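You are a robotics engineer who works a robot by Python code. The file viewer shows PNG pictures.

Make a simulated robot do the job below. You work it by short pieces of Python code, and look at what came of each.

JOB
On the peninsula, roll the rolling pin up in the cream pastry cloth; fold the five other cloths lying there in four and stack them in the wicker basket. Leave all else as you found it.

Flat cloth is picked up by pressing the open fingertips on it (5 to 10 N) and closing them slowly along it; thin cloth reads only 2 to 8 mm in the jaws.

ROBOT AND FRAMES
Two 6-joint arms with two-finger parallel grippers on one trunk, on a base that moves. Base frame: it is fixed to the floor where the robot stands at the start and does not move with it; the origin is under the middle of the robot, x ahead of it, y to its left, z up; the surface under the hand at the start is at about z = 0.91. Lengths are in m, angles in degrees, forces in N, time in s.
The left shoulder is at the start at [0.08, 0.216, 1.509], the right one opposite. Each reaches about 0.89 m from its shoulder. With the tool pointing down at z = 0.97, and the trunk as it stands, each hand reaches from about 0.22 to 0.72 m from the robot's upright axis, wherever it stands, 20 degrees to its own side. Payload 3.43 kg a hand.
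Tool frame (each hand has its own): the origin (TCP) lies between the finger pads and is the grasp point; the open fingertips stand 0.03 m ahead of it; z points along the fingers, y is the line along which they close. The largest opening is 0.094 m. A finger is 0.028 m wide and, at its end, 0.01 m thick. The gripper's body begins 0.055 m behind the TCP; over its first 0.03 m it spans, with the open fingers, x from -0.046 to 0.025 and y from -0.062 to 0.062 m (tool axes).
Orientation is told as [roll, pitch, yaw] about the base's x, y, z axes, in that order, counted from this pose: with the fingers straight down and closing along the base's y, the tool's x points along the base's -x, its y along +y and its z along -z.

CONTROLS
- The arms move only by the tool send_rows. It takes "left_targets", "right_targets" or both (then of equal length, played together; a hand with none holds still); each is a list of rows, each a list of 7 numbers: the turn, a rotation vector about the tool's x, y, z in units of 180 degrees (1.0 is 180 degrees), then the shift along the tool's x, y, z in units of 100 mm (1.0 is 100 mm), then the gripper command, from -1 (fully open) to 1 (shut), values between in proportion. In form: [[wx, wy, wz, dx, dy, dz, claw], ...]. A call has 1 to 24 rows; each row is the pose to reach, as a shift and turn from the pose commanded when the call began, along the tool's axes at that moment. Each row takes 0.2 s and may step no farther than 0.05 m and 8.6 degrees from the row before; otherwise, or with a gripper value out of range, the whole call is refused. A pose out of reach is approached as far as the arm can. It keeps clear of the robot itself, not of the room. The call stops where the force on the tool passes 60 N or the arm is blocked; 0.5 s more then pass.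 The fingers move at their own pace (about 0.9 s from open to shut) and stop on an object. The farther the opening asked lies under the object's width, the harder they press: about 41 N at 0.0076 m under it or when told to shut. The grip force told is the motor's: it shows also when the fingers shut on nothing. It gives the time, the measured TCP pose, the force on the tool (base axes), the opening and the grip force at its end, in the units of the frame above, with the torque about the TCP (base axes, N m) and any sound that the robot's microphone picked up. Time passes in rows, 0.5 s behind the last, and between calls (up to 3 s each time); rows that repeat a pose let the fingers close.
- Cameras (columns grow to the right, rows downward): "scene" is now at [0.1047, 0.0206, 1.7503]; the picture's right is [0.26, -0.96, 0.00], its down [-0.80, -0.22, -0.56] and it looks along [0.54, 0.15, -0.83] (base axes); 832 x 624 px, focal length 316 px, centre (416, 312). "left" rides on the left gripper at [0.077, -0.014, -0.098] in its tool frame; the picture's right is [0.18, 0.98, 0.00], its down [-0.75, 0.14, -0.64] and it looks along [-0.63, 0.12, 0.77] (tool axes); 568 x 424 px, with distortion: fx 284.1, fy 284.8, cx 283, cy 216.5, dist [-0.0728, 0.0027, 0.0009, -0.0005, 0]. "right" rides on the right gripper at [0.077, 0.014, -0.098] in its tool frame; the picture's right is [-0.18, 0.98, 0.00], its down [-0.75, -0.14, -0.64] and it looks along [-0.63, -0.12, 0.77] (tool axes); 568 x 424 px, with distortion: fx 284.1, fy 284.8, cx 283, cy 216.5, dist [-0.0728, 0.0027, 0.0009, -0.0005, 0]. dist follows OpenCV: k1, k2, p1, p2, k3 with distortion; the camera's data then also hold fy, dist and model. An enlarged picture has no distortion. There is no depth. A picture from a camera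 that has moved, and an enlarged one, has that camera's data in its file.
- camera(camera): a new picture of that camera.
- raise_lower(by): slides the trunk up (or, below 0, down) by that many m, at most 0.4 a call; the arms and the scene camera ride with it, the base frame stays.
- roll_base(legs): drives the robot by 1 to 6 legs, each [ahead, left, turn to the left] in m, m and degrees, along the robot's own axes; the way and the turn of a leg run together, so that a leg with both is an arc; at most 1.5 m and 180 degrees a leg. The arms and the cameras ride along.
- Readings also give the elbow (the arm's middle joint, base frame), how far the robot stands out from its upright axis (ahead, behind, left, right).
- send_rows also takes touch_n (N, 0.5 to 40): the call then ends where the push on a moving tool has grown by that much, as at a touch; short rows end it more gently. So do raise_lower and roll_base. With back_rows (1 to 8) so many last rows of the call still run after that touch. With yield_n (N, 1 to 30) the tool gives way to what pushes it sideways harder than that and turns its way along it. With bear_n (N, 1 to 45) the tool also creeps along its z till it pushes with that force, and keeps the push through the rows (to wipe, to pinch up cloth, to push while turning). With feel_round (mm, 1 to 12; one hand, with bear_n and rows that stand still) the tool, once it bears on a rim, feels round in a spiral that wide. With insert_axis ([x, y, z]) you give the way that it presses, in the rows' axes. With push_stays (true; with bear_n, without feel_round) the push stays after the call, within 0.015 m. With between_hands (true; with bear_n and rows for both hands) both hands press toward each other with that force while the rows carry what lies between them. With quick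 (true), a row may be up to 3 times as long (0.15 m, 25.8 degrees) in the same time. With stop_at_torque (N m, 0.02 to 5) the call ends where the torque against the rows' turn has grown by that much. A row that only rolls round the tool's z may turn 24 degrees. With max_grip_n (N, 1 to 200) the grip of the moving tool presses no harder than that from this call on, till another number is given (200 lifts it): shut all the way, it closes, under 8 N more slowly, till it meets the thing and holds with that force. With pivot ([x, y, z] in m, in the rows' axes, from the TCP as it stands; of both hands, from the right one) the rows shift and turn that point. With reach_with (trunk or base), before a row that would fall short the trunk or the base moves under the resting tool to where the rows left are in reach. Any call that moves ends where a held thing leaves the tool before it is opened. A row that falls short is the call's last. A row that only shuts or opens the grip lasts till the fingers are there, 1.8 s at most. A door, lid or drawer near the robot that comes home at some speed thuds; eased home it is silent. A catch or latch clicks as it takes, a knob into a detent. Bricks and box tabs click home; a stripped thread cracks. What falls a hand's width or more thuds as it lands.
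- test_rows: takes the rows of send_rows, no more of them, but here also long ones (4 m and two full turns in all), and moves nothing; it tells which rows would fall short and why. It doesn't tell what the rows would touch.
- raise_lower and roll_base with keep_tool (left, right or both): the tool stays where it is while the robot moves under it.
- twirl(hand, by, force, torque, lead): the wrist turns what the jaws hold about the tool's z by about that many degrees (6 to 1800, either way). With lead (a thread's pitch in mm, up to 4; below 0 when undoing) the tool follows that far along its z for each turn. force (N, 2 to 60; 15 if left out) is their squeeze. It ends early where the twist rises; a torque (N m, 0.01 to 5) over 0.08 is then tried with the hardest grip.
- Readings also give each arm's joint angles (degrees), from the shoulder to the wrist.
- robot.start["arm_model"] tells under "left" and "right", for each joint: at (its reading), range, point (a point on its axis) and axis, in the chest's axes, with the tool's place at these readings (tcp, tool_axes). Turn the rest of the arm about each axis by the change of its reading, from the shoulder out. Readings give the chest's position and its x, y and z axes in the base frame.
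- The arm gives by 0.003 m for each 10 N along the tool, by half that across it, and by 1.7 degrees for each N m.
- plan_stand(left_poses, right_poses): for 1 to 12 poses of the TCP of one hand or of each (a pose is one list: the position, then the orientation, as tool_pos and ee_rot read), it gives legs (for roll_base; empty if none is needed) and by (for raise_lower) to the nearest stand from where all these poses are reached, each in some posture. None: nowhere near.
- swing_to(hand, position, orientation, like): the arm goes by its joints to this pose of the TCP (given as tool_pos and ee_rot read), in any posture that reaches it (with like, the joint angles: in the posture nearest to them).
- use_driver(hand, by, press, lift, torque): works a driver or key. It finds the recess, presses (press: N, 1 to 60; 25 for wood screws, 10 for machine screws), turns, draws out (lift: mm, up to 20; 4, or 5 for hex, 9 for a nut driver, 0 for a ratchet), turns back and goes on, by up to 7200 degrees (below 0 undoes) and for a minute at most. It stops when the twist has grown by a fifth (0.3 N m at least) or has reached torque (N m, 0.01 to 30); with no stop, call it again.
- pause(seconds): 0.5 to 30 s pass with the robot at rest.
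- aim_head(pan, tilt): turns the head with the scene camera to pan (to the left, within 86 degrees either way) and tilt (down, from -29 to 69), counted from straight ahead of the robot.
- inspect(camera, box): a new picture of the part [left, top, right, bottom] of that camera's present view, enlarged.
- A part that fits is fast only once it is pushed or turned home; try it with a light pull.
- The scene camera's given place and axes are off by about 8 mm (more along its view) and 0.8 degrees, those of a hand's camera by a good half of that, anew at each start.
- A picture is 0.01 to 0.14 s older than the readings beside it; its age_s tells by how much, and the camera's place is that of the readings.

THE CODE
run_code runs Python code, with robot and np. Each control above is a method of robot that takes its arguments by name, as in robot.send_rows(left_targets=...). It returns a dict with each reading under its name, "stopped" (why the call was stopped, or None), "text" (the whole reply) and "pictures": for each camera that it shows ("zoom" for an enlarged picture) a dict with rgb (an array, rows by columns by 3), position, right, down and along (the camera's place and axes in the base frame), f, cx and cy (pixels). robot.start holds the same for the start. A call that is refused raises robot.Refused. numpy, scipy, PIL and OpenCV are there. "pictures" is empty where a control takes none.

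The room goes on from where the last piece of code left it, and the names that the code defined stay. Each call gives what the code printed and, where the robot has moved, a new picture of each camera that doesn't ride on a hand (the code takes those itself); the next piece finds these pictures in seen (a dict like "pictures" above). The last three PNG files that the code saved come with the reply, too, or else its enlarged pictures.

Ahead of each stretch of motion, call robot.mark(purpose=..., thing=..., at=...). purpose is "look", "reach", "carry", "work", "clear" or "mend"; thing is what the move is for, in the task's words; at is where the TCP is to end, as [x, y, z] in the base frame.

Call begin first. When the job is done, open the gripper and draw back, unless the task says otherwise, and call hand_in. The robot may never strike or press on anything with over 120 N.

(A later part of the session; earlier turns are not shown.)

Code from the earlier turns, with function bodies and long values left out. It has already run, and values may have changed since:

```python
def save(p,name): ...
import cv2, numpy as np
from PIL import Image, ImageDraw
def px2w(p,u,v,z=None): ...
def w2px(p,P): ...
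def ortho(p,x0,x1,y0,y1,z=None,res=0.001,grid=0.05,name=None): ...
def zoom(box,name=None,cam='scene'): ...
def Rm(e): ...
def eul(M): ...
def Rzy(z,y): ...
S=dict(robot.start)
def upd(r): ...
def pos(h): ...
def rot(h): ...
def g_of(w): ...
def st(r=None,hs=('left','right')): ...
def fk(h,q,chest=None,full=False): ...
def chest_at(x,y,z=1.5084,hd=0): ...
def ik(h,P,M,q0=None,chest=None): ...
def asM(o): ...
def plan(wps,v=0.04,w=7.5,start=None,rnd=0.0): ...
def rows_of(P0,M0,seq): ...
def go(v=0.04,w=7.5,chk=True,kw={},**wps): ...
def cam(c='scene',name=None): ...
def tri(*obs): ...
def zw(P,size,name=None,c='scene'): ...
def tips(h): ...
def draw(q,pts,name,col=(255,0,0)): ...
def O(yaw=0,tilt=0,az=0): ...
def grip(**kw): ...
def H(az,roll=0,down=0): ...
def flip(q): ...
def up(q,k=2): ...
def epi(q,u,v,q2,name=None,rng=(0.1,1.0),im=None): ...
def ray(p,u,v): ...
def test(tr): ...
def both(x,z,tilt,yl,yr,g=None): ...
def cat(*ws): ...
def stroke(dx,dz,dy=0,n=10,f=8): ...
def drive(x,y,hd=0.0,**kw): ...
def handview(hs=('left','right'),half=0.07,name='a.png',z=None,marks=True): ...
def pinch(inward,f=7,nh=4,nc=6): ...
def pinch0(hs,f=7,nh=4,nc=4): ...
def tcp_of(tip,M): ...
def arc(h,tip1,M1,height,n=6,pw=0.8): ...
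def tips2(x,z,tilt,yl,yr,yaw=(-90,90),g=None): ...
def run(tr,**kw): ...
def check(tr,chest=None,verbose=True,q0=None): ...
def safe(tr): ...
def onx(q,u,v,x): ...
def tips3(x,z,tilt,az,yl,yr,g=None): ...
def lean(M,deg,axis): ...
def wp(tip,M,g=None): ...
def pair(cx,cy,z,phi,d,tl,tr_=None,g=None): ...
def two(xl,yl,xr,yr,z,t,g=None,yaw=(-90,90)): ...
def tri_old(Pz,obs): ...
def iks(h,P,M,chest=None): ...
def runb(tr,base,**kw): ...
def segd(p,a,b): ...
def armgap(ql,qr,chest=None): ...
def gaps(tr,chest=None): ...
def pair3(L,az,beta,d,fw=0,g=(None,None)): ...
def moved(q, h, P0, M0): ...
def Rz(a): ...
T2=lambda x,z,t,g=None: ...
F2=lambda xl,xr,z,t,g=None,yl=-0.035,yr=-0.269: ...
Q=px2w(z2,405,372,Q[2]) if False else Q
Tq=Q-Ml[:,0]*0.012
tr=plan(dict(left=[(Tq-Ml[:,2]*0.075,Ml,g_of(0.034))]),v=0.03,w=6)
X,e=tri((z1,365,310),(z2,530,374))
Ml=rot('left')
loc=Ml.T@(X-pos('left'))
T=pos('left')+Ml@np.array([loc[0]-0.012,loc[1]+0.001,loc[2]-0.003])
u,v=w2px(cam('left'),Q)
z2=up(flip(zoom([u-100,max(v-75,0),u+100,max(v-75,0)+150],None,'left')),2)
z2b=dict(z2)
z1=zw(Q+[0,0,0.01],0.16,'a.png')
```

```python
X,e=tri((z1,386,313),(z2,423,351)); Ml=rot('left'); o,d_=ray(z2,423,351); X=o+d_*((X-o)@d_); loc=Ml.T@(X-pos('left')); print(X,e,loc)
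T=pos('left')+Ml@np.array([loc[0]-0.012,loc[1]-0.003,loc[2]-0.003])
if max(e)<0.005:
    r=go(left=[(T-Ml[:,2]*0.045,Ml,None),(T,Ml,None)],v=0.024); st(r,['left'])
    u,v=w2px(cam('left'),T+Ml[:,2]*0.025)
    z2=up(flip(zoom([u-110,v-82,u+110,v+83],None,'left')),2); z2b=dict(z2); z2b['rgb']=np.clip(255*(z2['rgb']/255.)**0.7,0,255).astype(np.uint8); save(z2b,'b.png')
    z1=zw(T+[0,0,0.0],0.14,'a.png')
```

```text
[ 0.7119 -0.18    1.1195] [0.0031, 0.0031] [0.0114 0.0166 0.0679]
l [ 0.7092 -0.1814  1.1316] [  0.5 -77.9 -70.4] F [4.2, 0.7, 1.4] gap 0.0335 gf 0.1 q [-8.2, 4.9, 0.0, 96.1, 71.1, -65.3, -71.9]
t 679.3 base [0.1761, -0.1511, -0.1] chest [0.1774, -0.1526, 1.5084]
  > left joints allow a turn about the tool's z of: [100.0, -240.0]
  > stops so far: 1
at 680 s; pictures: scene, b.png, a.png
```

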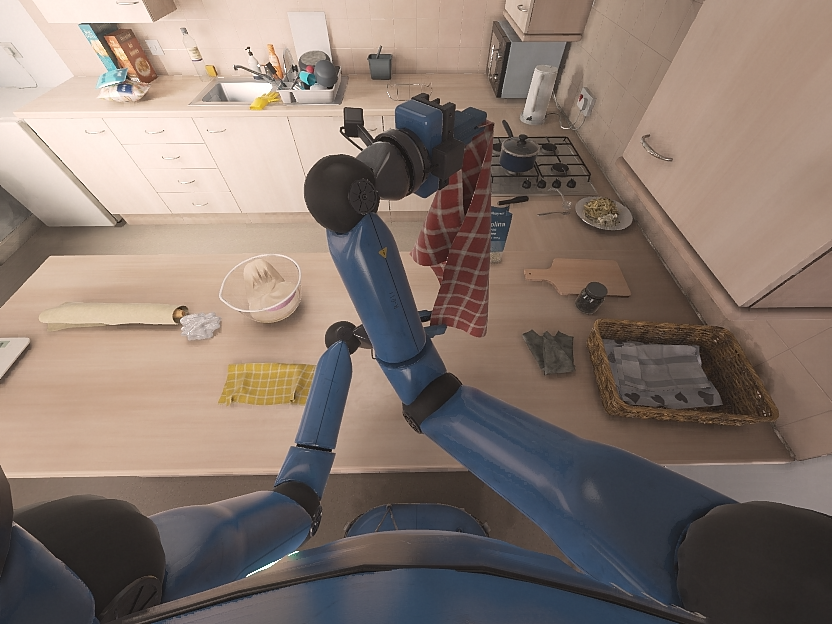

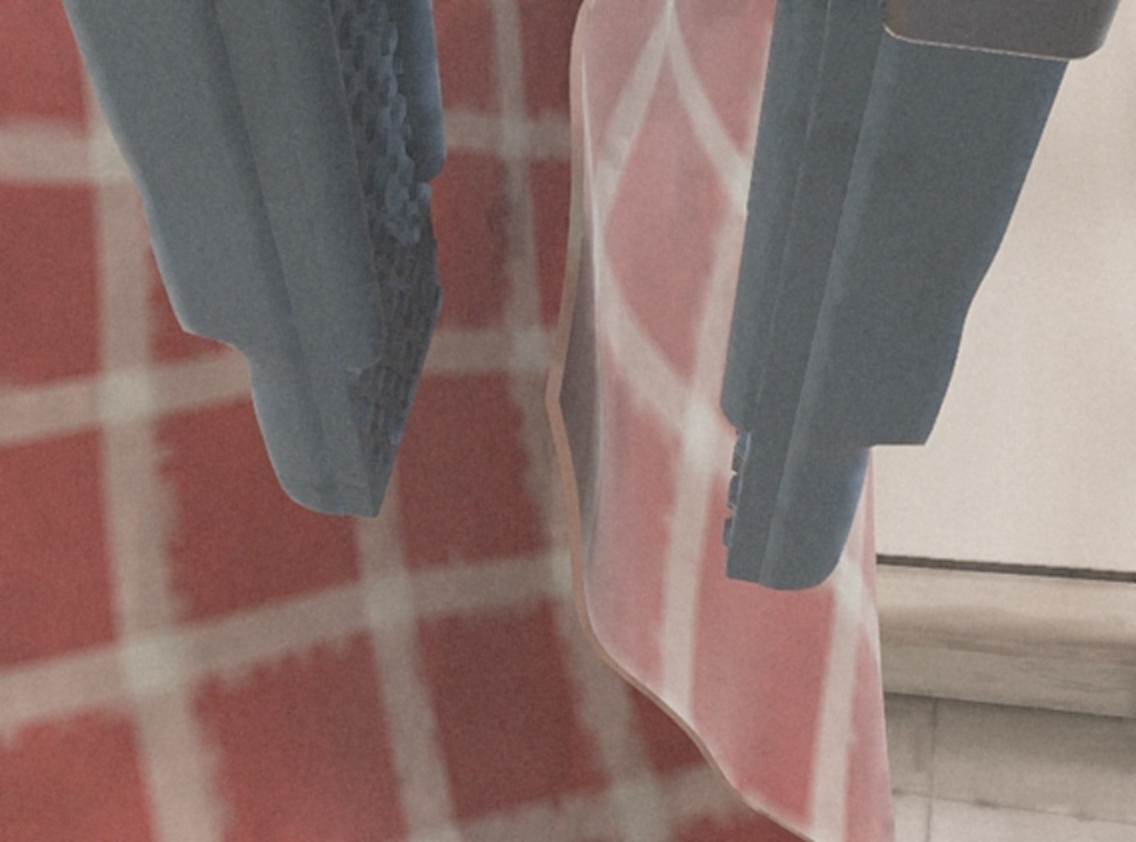

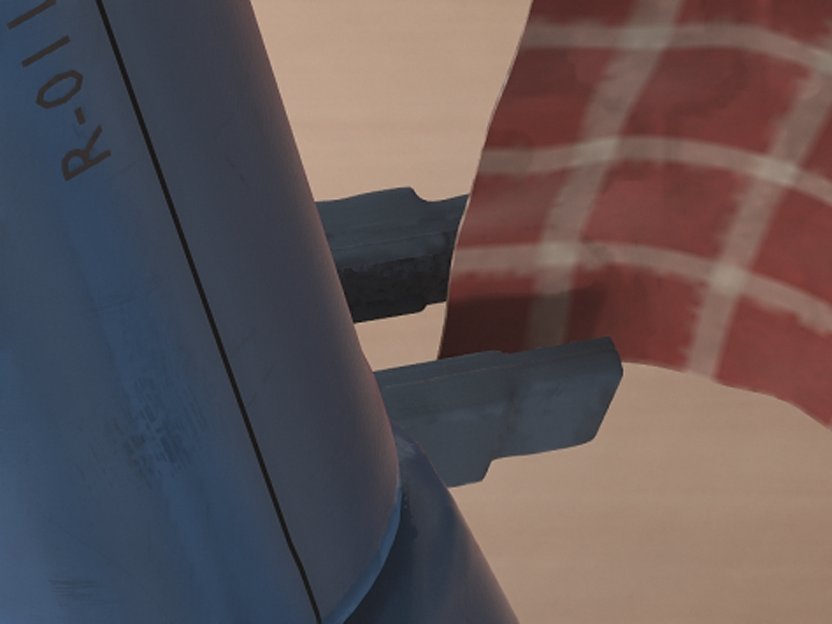

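```python
r=grip(left=1.0); st(r,['left'])
robot.mark(purpose='work',thing='red check cloth',at=[0.81,0.055,1.26])
W=dict(left=[([0.73,-0.09,1.16],H(-50,-30,14),None),([0.77,0.0,1.21],H(-25,-65,18),None),wp([0.835,0.055,1.25],O(-90,70))],
       right=[([0.75,-0.26,1.48],H(-40,-90,5),None),([0.785,-0.30,1.36],H(-38,-90,14),None),wp([0.835,-0.335,1.25],H(-35,-90,20))])
tr=plan(W,v=0.035,w=7.5); check(tr); gp=np.array(gaps(tr)); print(gp.min())
if S['left_grip_force']>15 and safe(tr) and gp.min()>0.11:
    r=run(tr); st(r)
    z1=zw([0.83,-0.14,1.12],0.5,'a.png')
    qr=cam('right'); im=np.rot90(up(qr)['rgb'],1); Image.fromarray(np.clip(255*(im/255.)**0.7,0,255).astype(np.uint8)).save('c.png')
```

```text
l [ 0.7088 -0.1807  1.1318] [  0.3 -77.9 -70.5] F [3.8, -0.8, 0.2] gap 0.0061 gf 41.9 q [-8.1, 5.0, 0.0, 96.0, 71.2, -65.7, -72.0]
t 681.6 base [0.1761, -0.1511, -0.1] chest [0.1772, -0.1519, 1.5084]
  > left_mean force: [4.18, -0.38, 1.08]
  > right_mean force: [1.43, -5.42, -1.36]
  > left joints allow a turn about the tool's z of: [100.0, -240.0]
  > stops so far: 1
check left 14 rows err 0.0000 jump 9 elbow z 1.15 end q [ -1.   8.   0. 121.  -1. -60. -89.] 
check right 14 rows err 0.0000 jump 3 elbow z 1.18 end q [-22.  18.   0. 107. -54. -77. 134.] 
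0.247
l [0.8064 0.0551 1.2604] [ 70.    0.  -89.7] F [2.8, -2.5, 0.9] gap 0.0059 gf 41.3 q [-1.4, 8.3, 0.0, 121.6, -2.0, -59.9, -88.5]
r [ 0.8111 -0.3183  1.2598] [  69.7   -0.1 -125.2] F [0.0, -2.0, -1.3] gap 0.0018 gf 41.1 q [-22.1, 18.3, 0.0, 107.3, -53.7, -77.8, 134.2]
t 686.2 base [0.1762, -0.1511, -0.1] chest [0.177, -0.152, 1.5084]
  > left joints allow a turn about the tool's z of: [80.0, -260.0]
  > right joints allow a turn about the tool's z of: [30.0, -300.0]
  > stops so far: 1
at 688 s; pictures: scene, a.png, c.png
```

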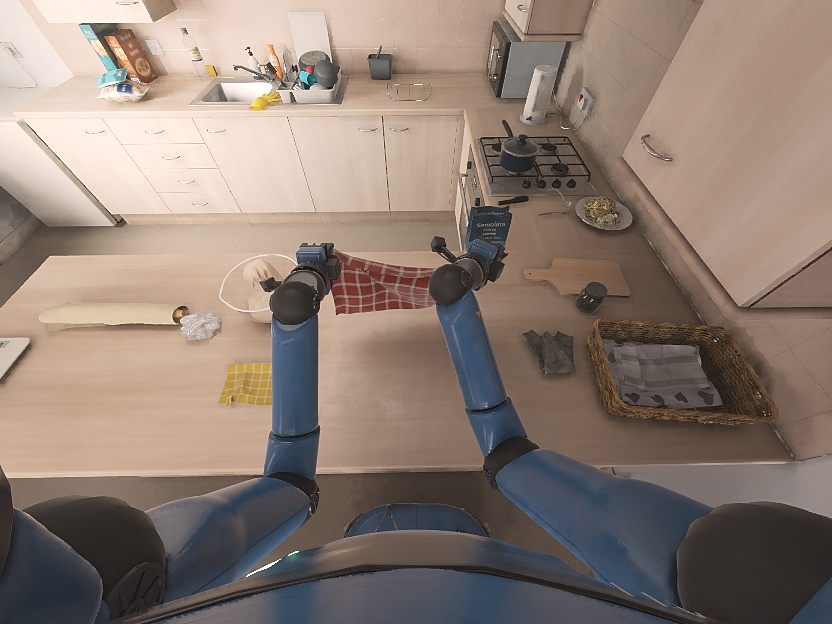

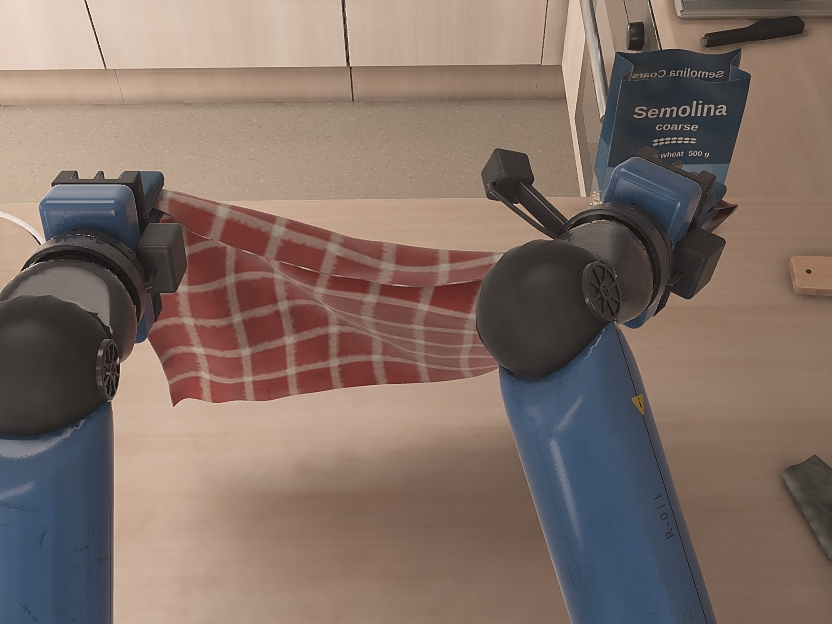

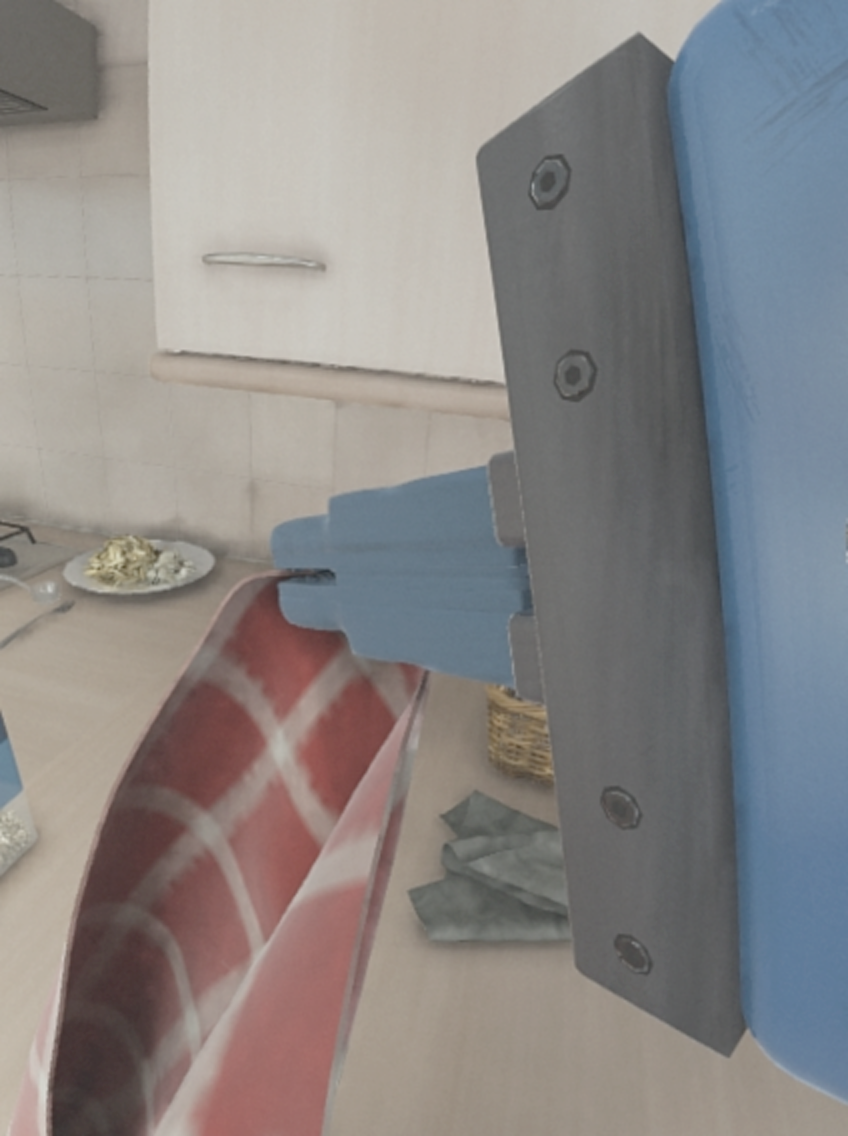

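```python
robot.mark(purpose='work',thing='red check cloth',at=[0.565,0.066,0.95])
def RL(x,z,t,yl=0.066,yr=-0.362,az=-42,g=None,rl=-105): return dict(left=wp([x,yl,z],O(-90,t),g),right=wp([x,yr,z],H(az,rl,90-t),g))
tr=plan(cat(RL(0.84,1.205,70)),v=0.02,w=5); 
dr=plan(cat(RL(0.71,1.06,55,az=-35),RL(0.585,0.928,40,az=-28,rl=-95)),v=0.025,start={h:tr[h][-1] for h in tr})
allt={h:tr[h]+dr[h] for h in tr}; check(allt)
if safe(allt):
    r=run(tr); st(r)
    z1=zw([0.83,-0.14,1.08],0.5,'a.png')
    qr=cam('right'); im=np.rot90(up(qr)['rgb'],1); Image.fromarray(np.clip(255*(im/255.)**0.7,0,255).astype(np.uint8)).save('c.png')
    ql=cam('left'); im=np.rot90(up(ql)['rgb'],1); Image.fromarray(im).save('b.png')
```

```text
check left 20 rows err 0.0000 jump 3 elbow z 1.14 end q [  1. -28.   0. 113.   1. -45. -91.] 
check right 20 rows err 0.0000 jump 6 elbow z 1.14 end q [-22. -23.   0. 110. -33. -63. 153.] 
l [0.8123 0.0652 1.2146] [ 70.1  -0.1 -90.4] F [1.9, -6.6, 1.0] gap 0.0059 gf 41.4 q [0.6, 5.4, 0.0, 115.9, 1.1, -51.2, -90.9]
r [ 0.8199 -0.3418  1.2151] [  69.3   14.5 -137.3] F [2.0, 1.4, -0.1] gap 0.0018 gf 41.1 q [-20.3, 18.0, 0.0, 98.9, -58.7, -76.2, 159.7]
t 691.1 base [0.1762, -0.1511, -0.1] chest [0.1775, -0.152, 1.5084]
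  > left joints allow a turn about the tool's z of: [80.0, -260.0]
  > right joints allow a turn about the tool's z of: [10.0, -330.0]
  > stops so far: 1
at 694 s; pictures: scene, a.png, c.png, b.png
```

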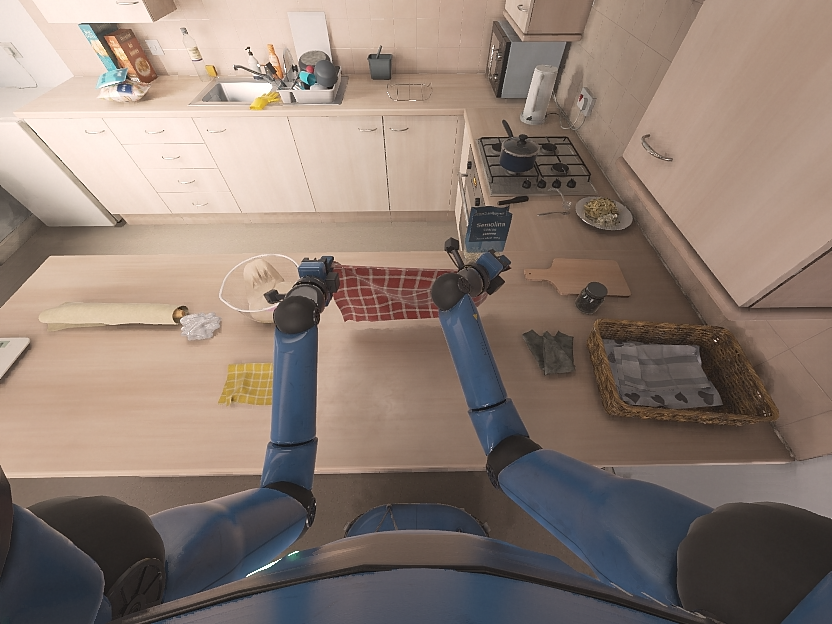

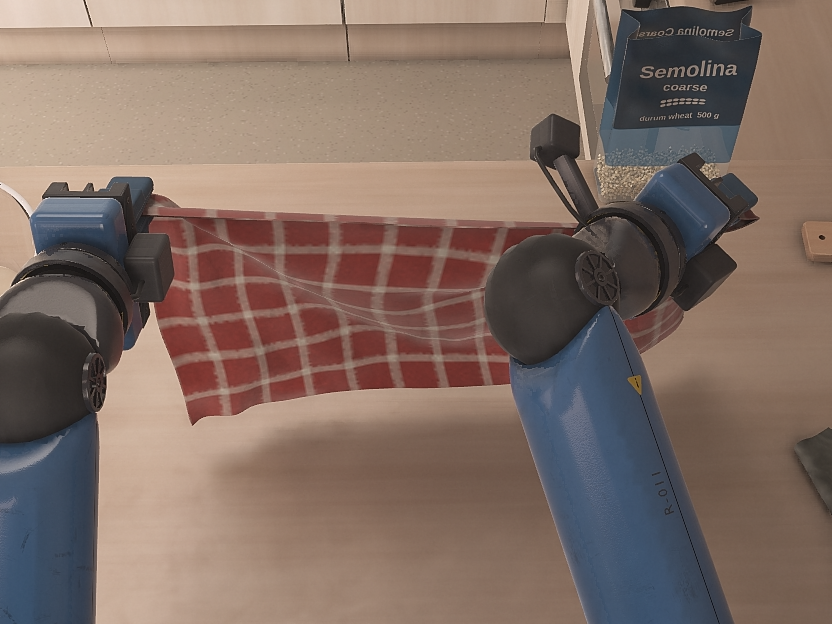

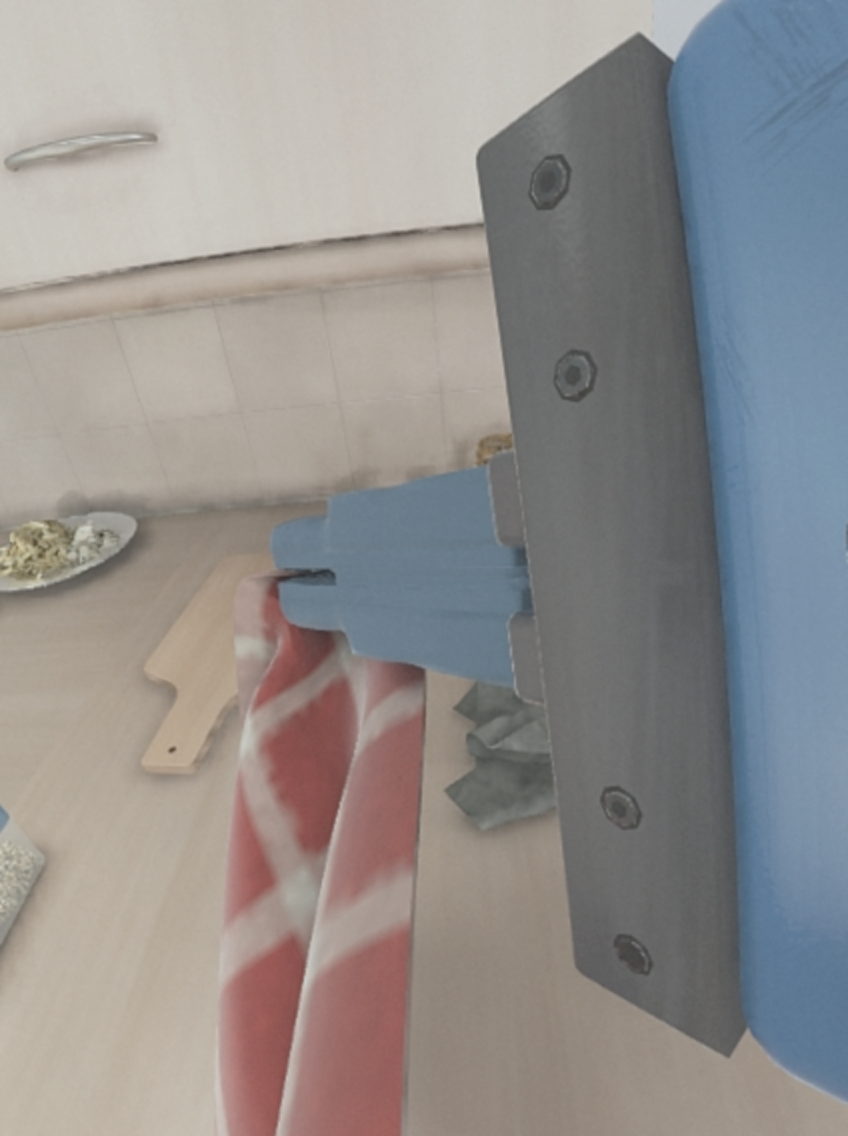

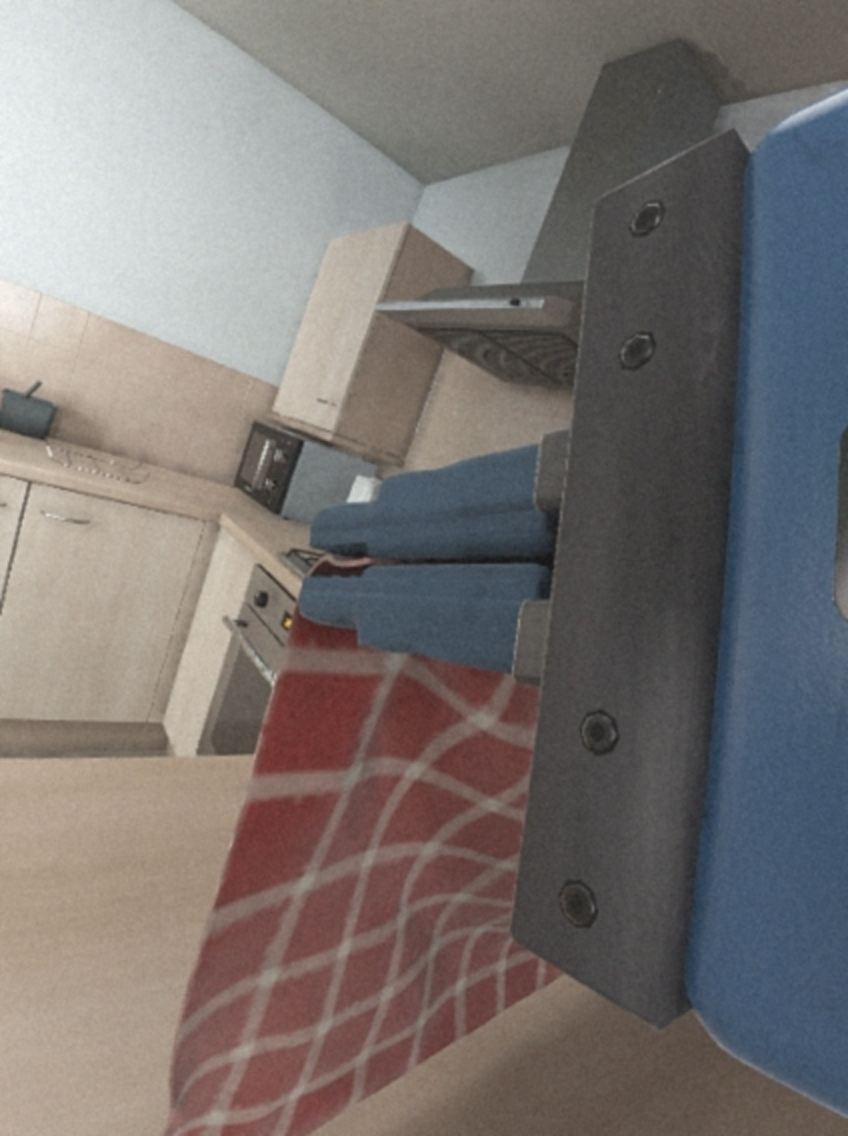

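```python
r=robot.camera(camera='scene')
from PIL import Image
Image.fromarray(r['pictures']['scene']['rgb']).resize((1248,936)).save('s.png')
print(r['text'][:1500])
```

```text
taken
at 698 s; pictures: s.png
```

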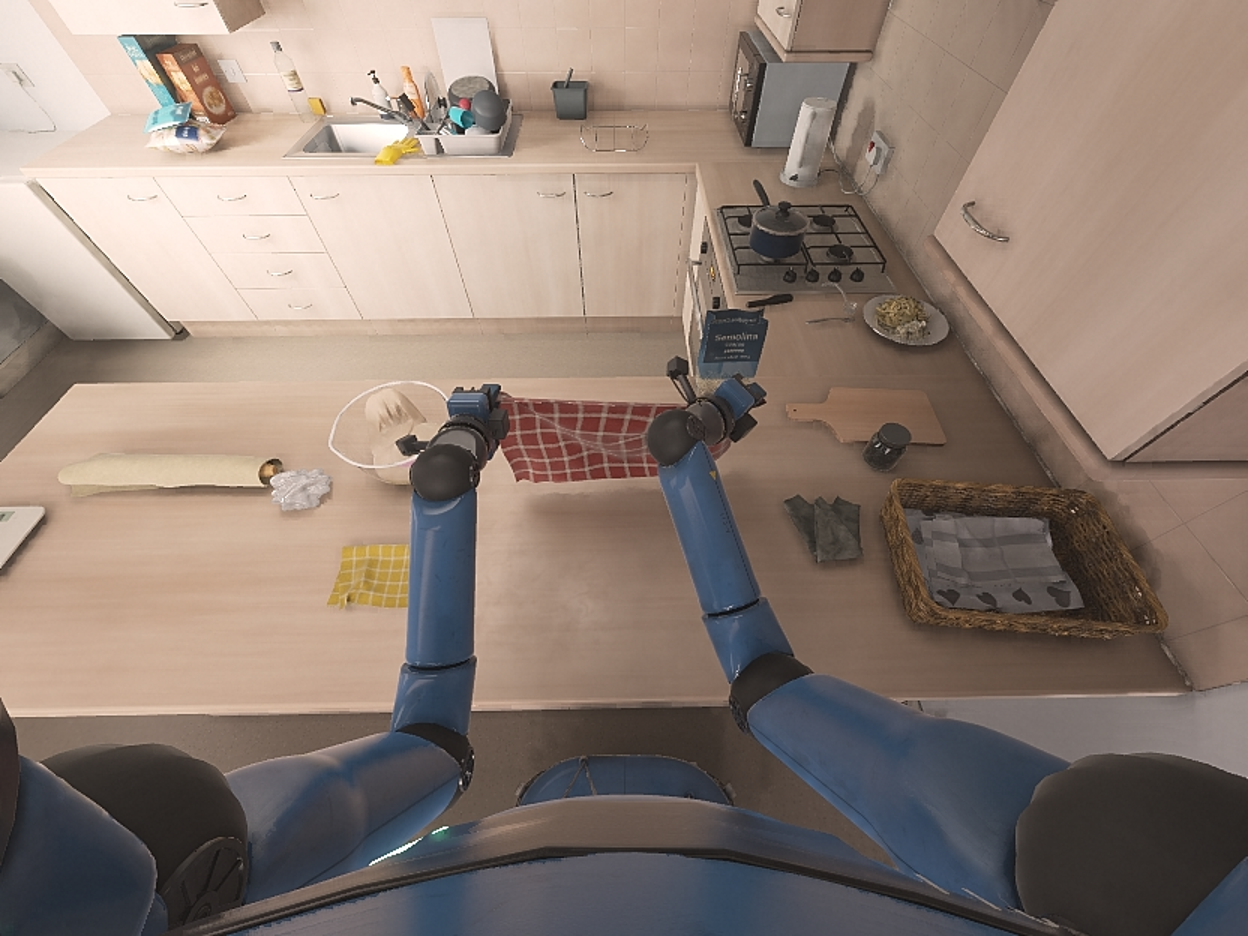

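```python
robot.mark(purpose='work',thing='red check cloth',at=[0.585,-0.15,0.95])
dr=plan(cat(RL(0.71,1.06,55,az=-35),RL(0.585,0.928,40,az=-28,rl=-95)),v=0.025)
print(gaps(dr)[::3])
if safe(dr):
    r=run(dr); st(r,['left','right'])
z=zw([0.72,-0.15],0.5,'a.png')
```

```text
[np.float64(0.285), np.float64(0.298), np.float64(0.313), np.float64(0.328), np.float64(0.343), np.float64(0.357)]
l [0.5646 0.0651 0.9515] [ 40.1  -0.3 -90. ] F [2.6, -7.6, -0.4] gap 0.0052 gf 40.6 q [1.0, -28.0, 0.0, 113.4, 1.2, -45.3, -91.2]
r [ 0.5673 -0.3541  0.9518] [  40.     3.5 -122.2] F [2.0, 4.7, -1.1] gap 0.002 gf 41.1 q [-21.4, -22.8, 0.0, 110.2, -33.2, -62.9, 153.7]
t 702.8 base [0.1761, -0.1511, -0.1] chest [0.1763, -0.1522, 1.5084]
  > left joints allow a turn about the tool's z of: [80.0, -260.0]
  > right joints allow a turn about the tool's z of: [20.0, -320.0]
  > stops so far: 1
at 704 s; pictures: scene, a.png
```

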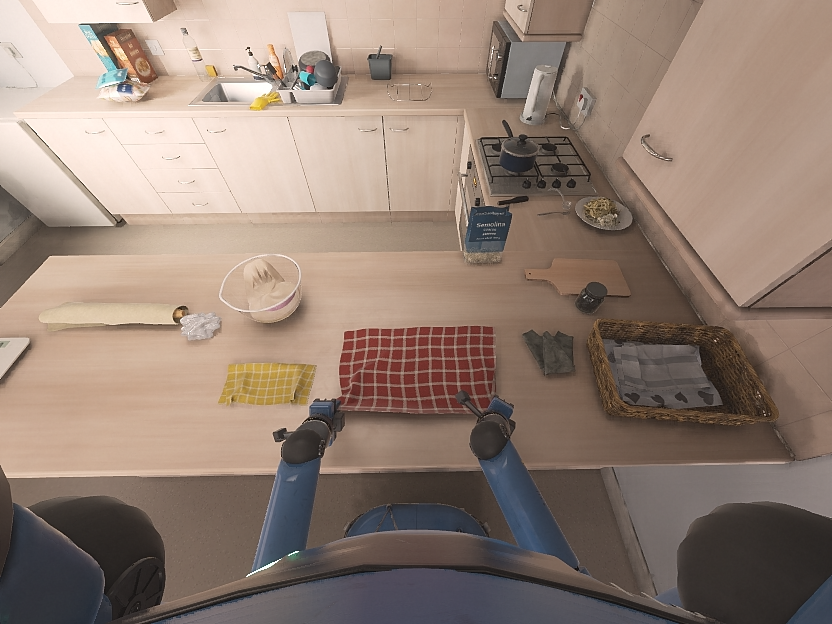

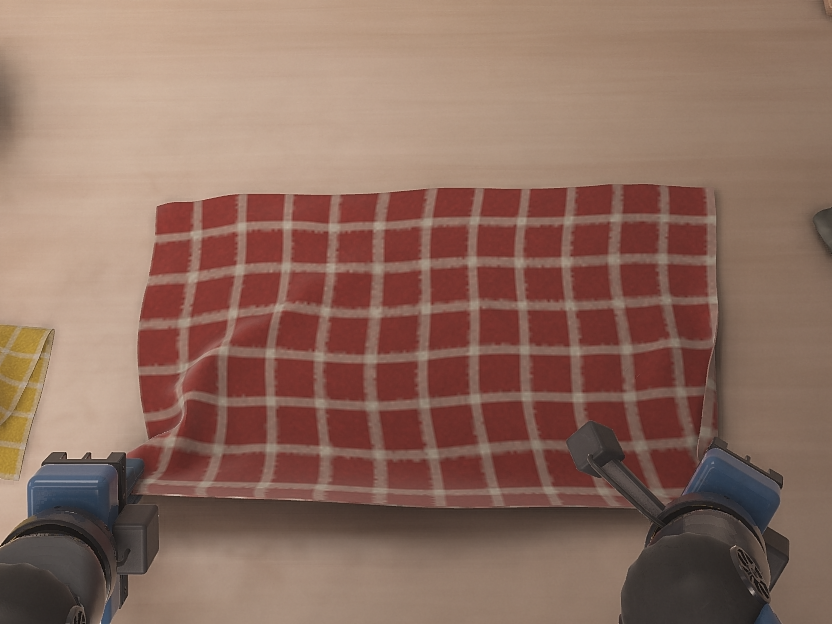

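```python
a=cam('left')['rgb']; b=cam('right')['rgb']
Image.fromarray(np.hstack([a,b])).save('b.png')
z=zw([0.70,-0.15],0.46)
ortho(z,0.5,0.9,-0.45,0.15,res=0.0006,name='a.png');
```

```text
at 710 s; pictures: b.png, a.png
```

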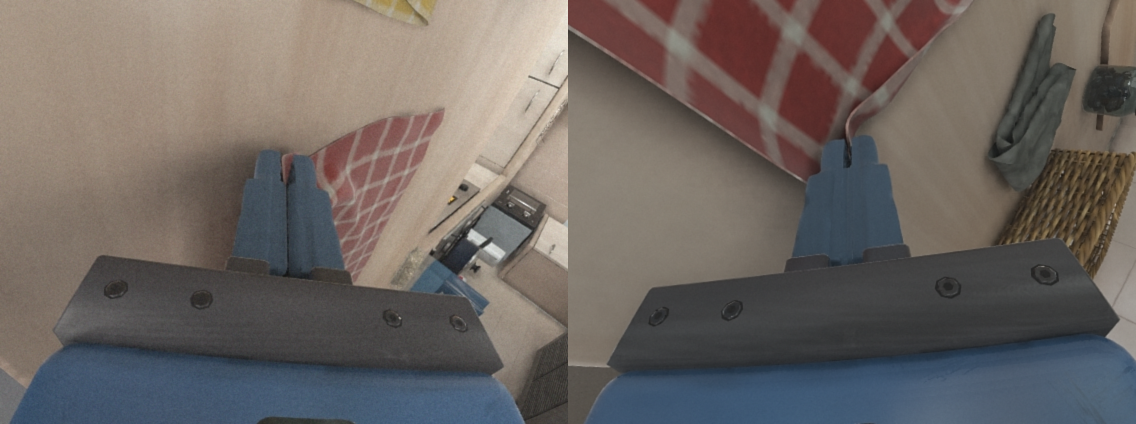

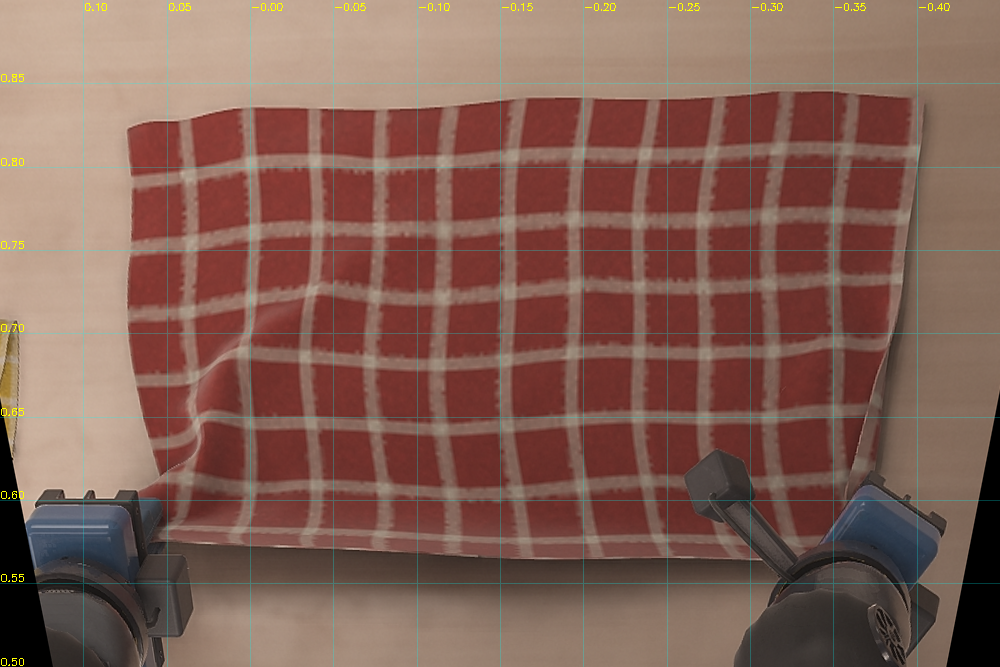

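```python
robot.mark(purpose='clear',thing='red check cloth',at=[0.53,-0.15,1.0])
g1=g_of(0.02); g2=g_of(0.06)
Mr=H(-28,-95,50)
W=dict(left=[wp([0.583,0.066,0.931],O(-90,40),g1),wp([0.545,0.075,0.938],O(-90,42),g1),wp([0.51,0.08,0.975],O(-95,36),g1)],
       right=[wp([0.585,-0.364,0.93],Mr,g1),wp([0.56,-0.40,0.933],H(-28,-95,55),g1),wp([0.535,-0.42,0.975],H(-25,-85,60),g1)])
t1=plan(W,v=[0.001,0.02,0.03])
t1={h:[t1[h][0][:2]+(g1,)]*2+[t1[h][1][:2]+(g1,)]+t1[h][3:] if False else t1[h] for h in t1}
print(len(t1['left']),[round(x[2],2) for x in t1['left']])
W2=dict(left=[wp([0.68,0.0,1.0],O(-140,15),g2),wp([0.805,-0.156,0.965],O(-180,4),g2)],
        right=[wp([0.53,-0.31,1.0],O(-55,20),g2),wp([0.555,-0.156,0.965],O(0,12),g2)])
t2=plan(W2,v=0.045,w=8.4,start={h:t1[h][-1] for h in t1})
tt={h:t1[h]+t2[h] for h in t1}
print(len(tt['left']),gaps(tt)[::2]); print(check(tt))
```

```text
8 [0.86, 0.72, 0.57, 0.57, 0.57, 0.57, 0.57, 0.57]
22 [np.float64(0.359), np.float64(0.359), np.float64(0.396), np.float64(0.424), np.float64(0.426), np.float64(0.402), np.float64(0.369), np.float64(0.333), np.float64(0.267), np.float64(0.203), np.float64(0.141)]
check left 22 rows err 0.0000 jump 14 elbow z 1.14 end q [ -22.   40.    0.   47.   -2.  -83. -157.] 
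check right 22 rows err 0.0000 jump 14 elbow z 1.14 end q [-40.  -4.   0. 110.  -8. -96.  39.] 
True
at 710 s; pictures: none, as the robot has not moved
```

```python
for h in tt:
    tt[h]=[(P,M,g1) for P,M,g in tt[h][:3]]+tt[h][3:]
print(gaps(tt)[-3:])
if safe(tt):
    robot.mark(purpose='clear',thing='red check cloth',at=[0.52,-0.15,1.0])
    a={h:tt[h][:8] for h in tt}; b={h:tt[h][8:] for h in tt}
    r=run(a)
    if not r['stopped']:
        z=zw([0.68,-0.15],0.46); ortho(z,0.48,0.9,-0.45,0.15,res=0.0006,name='a.png')
    st(r)
```

```text
[np.float64(0.172), np.float64(0.141), np.float64(0.118)]
l [0.4934 0.0808 0.9994] [ 35.8   3.2 -94. ] F [1.6, -1.5, 0.5] gap 0.0203 gf 0.0 q [8.3, -39.3, 0.0, 128.9, 5.6, -54.0, -105.1]
r [ 0.5226 -0.4149  1.0014] [  29.6   -2.9 -110.3] F [0.0, 1.1, -1.5] gap 0.02 gf 0.0 q [1.0, -29.4, 0.0, 127.0, -12.4, -70.4, 109.8]
t 716.0 base [0.1761, -0.1511, -0.1] chest [0.1775, -0.152, 1.5084]
  > left joints allow a turn about the tool's z of: [60.0, -270.0]
  > right joints allow a turn about the tool's z of: [60.0, -280.0]
  > stops so far: 1
at 716 s; pictures: scene, a.png
```

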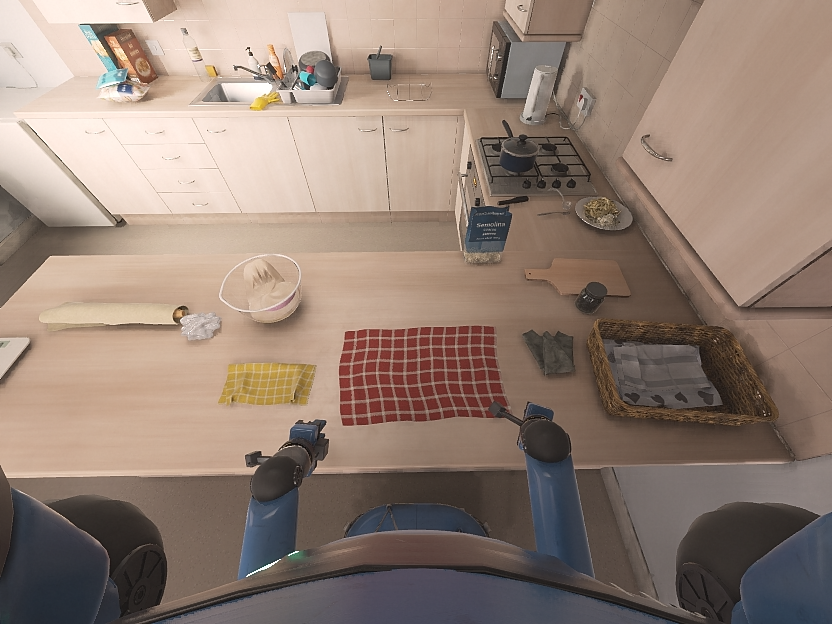

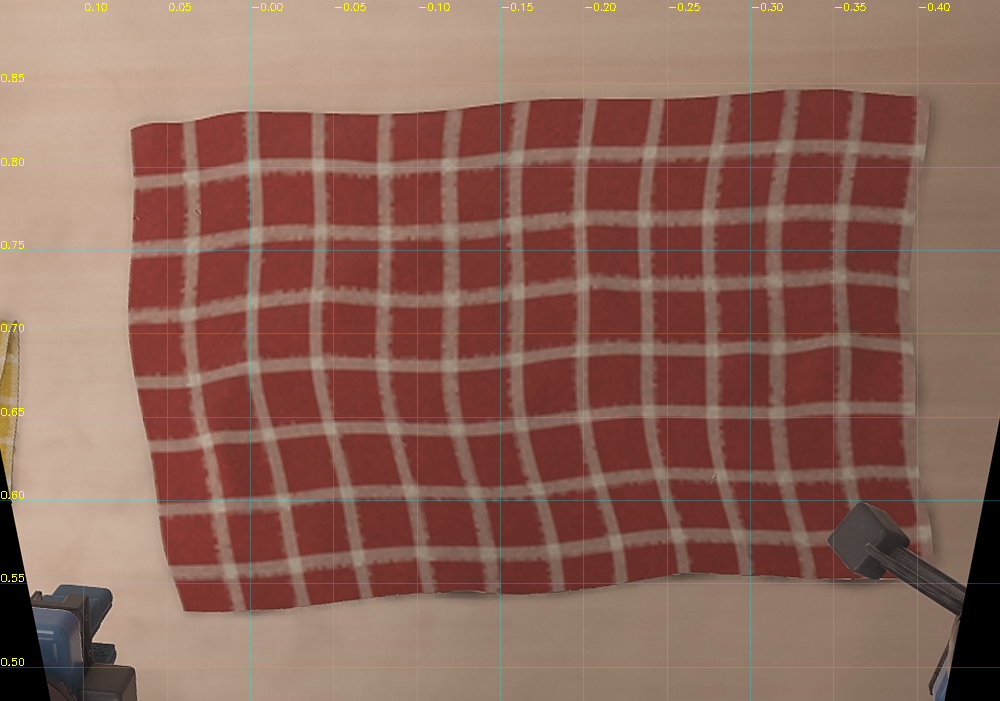

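```python
robot.mark(purpose='reach',thing='red check cloth',at=[0.69,-0.17,0.95])
W2=dict(left=[wp([0.68,0.0,1.0],O(-140,15),g2),wp([0.808,-0.160,0.95],O(-177,3),g2)],
        right=[wp([0.545,-0.32,0.995],O(-55,20),g2),wp([0.577,-0.181,0.953],O(5,15),g2)])
t2=plan(W2,v=0.045,w=8.4)
print(gaps(t2)[-3:],check(t2))
if min(gaps(t2))>=0.10 and safe(t2):
    r=run(t2); st(r); handview(half=0.07,name='a.png')
```

```text
check left 15 rows err 0.0000 jump 16 elbow z 1.14 end q [ -22.   43.    0.   38.   -1.  -79. -154.] 
check right 15 rows err 0.0000 jump 6 elbow z 1.14 end q [-36.  -5.   0. 109.  -9. -91.  30.] 
[np.float64(0.18), np.float64(0.157), np.float64(0.145)] True
l [ 0.8072 -0.1597  0.9799] [   0.     3.1 -176.8] F [0.5, -1.4, 0.8] gap 0.0603 gf 0.1 q [-22.4, 43.0, 0.0, 38.4, -1.4, -78.6, -154.0]
r [ 0.5696 -0.1813  0.9814] [ -1.5 -15.1   5.3] F [0.7, -0.4, 0.0] gap 0.0598 gf 0.0 q [-35.9, -5.5, 0.0, 108.5, -8.9, -90.6, 29.7]
t 720.3 base [0.1762, -0.1511, -0.1] chest [0.1773, -0.1521, 1.5084]
  > left joints allow a turn about the tool's z of: [10.0, -320.0]
  > right joints allow a turn about the tool's z of: [140.0, -200.0]
  > stops so far: 1
at 720 s; pictures: scene, a.png
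```

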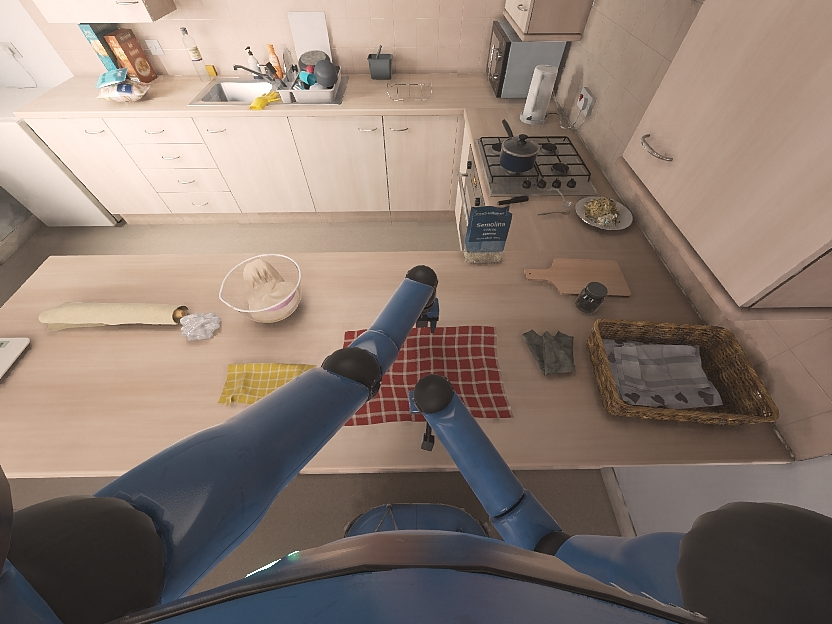

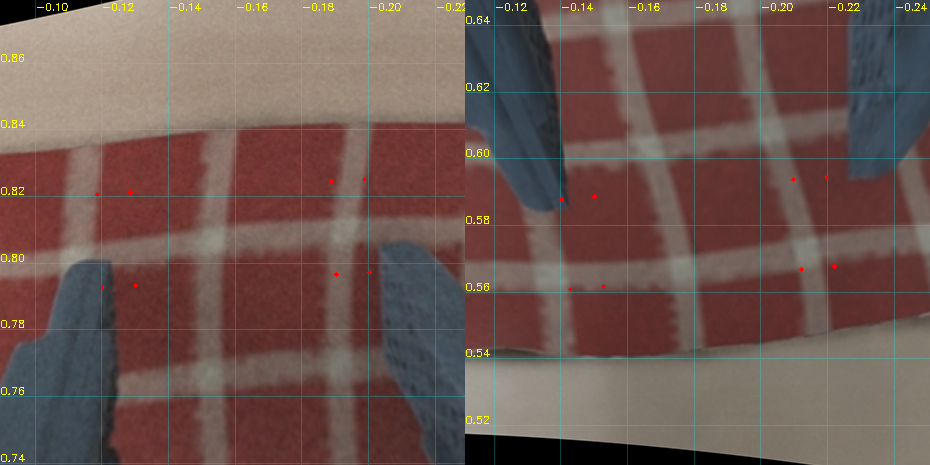

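```python
robot.mark(purpose='reach',thing='red check cloth',at=[0.69,-0.168,0.945])
W=dict(left=[wp([0.813,-0.1575,0.9135],O(-177,3),g2)],right=[wp([0.567,-0.179,0.9165],O(6,13),g2)])
t=plan(W,v=0.015)
print(gaps(t),check(t))
if safe(t):
    r=run(t); st(r)
    robot.mark(purpose='work',thing='red check cloth',at=[0.69,-0.168,0.942])
    r=pinch0(['left','right'],f=7.5,nh=4,nc=5); st(r)
    a=cam('left')['rgb']; b=cam('right')['rgb']
    Image.fromarray(np.hstack([a,b])).save('b.png')
```

```text
check left 3 rows err 0.0032 jump 11 elbow z 1.28 end q [ -22.   53.    0.   12.   -1.  -62. -154.] (2, array([ -22.,   53.,    0.,   12.,   -1.,  -62., -154.]))
check right 3 rows err 0.0000 jump 2 elbow z 1.14 end q [-36.  -6.   0. 103.  -8. -86.  30.] 
[np.float64(0.155), np.float64(0.169), np.float64(0.187)] False
check left 3 rows err 0.0032 jump 11 elbow z 1.28 end q [ -22.   53.    0.   12.   -1.  -62. -154.] (2, array([ -22.,   53.,    0.,   12.,   -1.,  -62., -154.]))
at 720 s; pictures: none, as the robot has not moved
```

```python
W=dict(left=[wp([0.813,-0.1575,0.9145],O(-177,7),g2)],right=[wp([0.567,-0.179,0.9155],O(6,10),g2)])
t=plan(W,v=0.015)
print(gaps(t),check(t))
if safe(t):
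    r=run(t); st(r)
    robot.mark(purpose='work',thing='red check cloth',at=[0.69,-0.168,0.942])
    r=pinch0(['left','right'],f=7.5,nh=4,nc=5); st(r)
    a=cam('left')['rgb']; b=cam('right')['rgb']
    Image.fromarray(np.hstack([a,b])).save('b.png')
```

```text
check left 3 rows err 0.0000 jump 4 elbow z 1.27 end q [ -23.   44.    0.   30.   -3.  -67. -153.] 
check right 3 rows err 0.0000 jump 2 elbow z 1.14 end q [-35.  -4.   0. 101.  -6. -89.  29.] 
[np.float64(0.146), np.float64(0.148), np.float64(0.15)] True
l [ 0.8089 -0.1577  0.9441] [   0.2    6.6 -177.1] F [1.9, -0.1, -1.1] gap 0.0603 gf 0.0 q [-22.7, 43.9, 0.0, 29.7, -2.9, -67.6, -153.4]
r [ 0.5613 -0.1789  0.9449] [-1.  -9.9  6.1] F [1.2, 1.4, -2.8] gap 0.0598 gf 0.0 q [-35.2, -4.4, 0.0, 101.5, -5.7, -88.9, 28.8]
t 721.3 base [0.1761, -0.1511, -0.1] chest [0.1772, -0.152, 1.5084]
  > left joints allow a turn about the tool's z of: [10.0, -320.0]
  > right joints allow a turn about the tool's z of: [140.0, -200.0]
  > stops so far: 1
l [ 0.8095 -0.1579  0.9425] [   0.5    6.9 -177.2] F [-0.6, 0.1, 7.7] gap 0.0034 gf 12.5 q [-22.5, 45.1, 0.0, 26.8, -2.8, -65.6, -153.6]
r [ 0.5626 -0.1775  0.9433] [ -1.  -10.2   6. ] F [2.3, 1.5, 7.6] gap 0.0034 gf 7.3 q [-35.1, -4.0, 0.0, 100.7, -5.8, -88.3, 28.8]
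t 729.4 base [0.1761, -0.1511, -0.1] chest [0.1747, -0.1521, 1.5084]
  > left_mean force: [0.01, 0.14, 7.41]
  > right_mean force: [2.01, 1.38, 7.67]
  > left joints allow a turn about the tool's z of: [20.0, -320.0]
  > right joints allow a turn about the tool's z of: [140.0, -200.0]
  > stops so far: 1
at 729 s; pictures: scene, b.png
```

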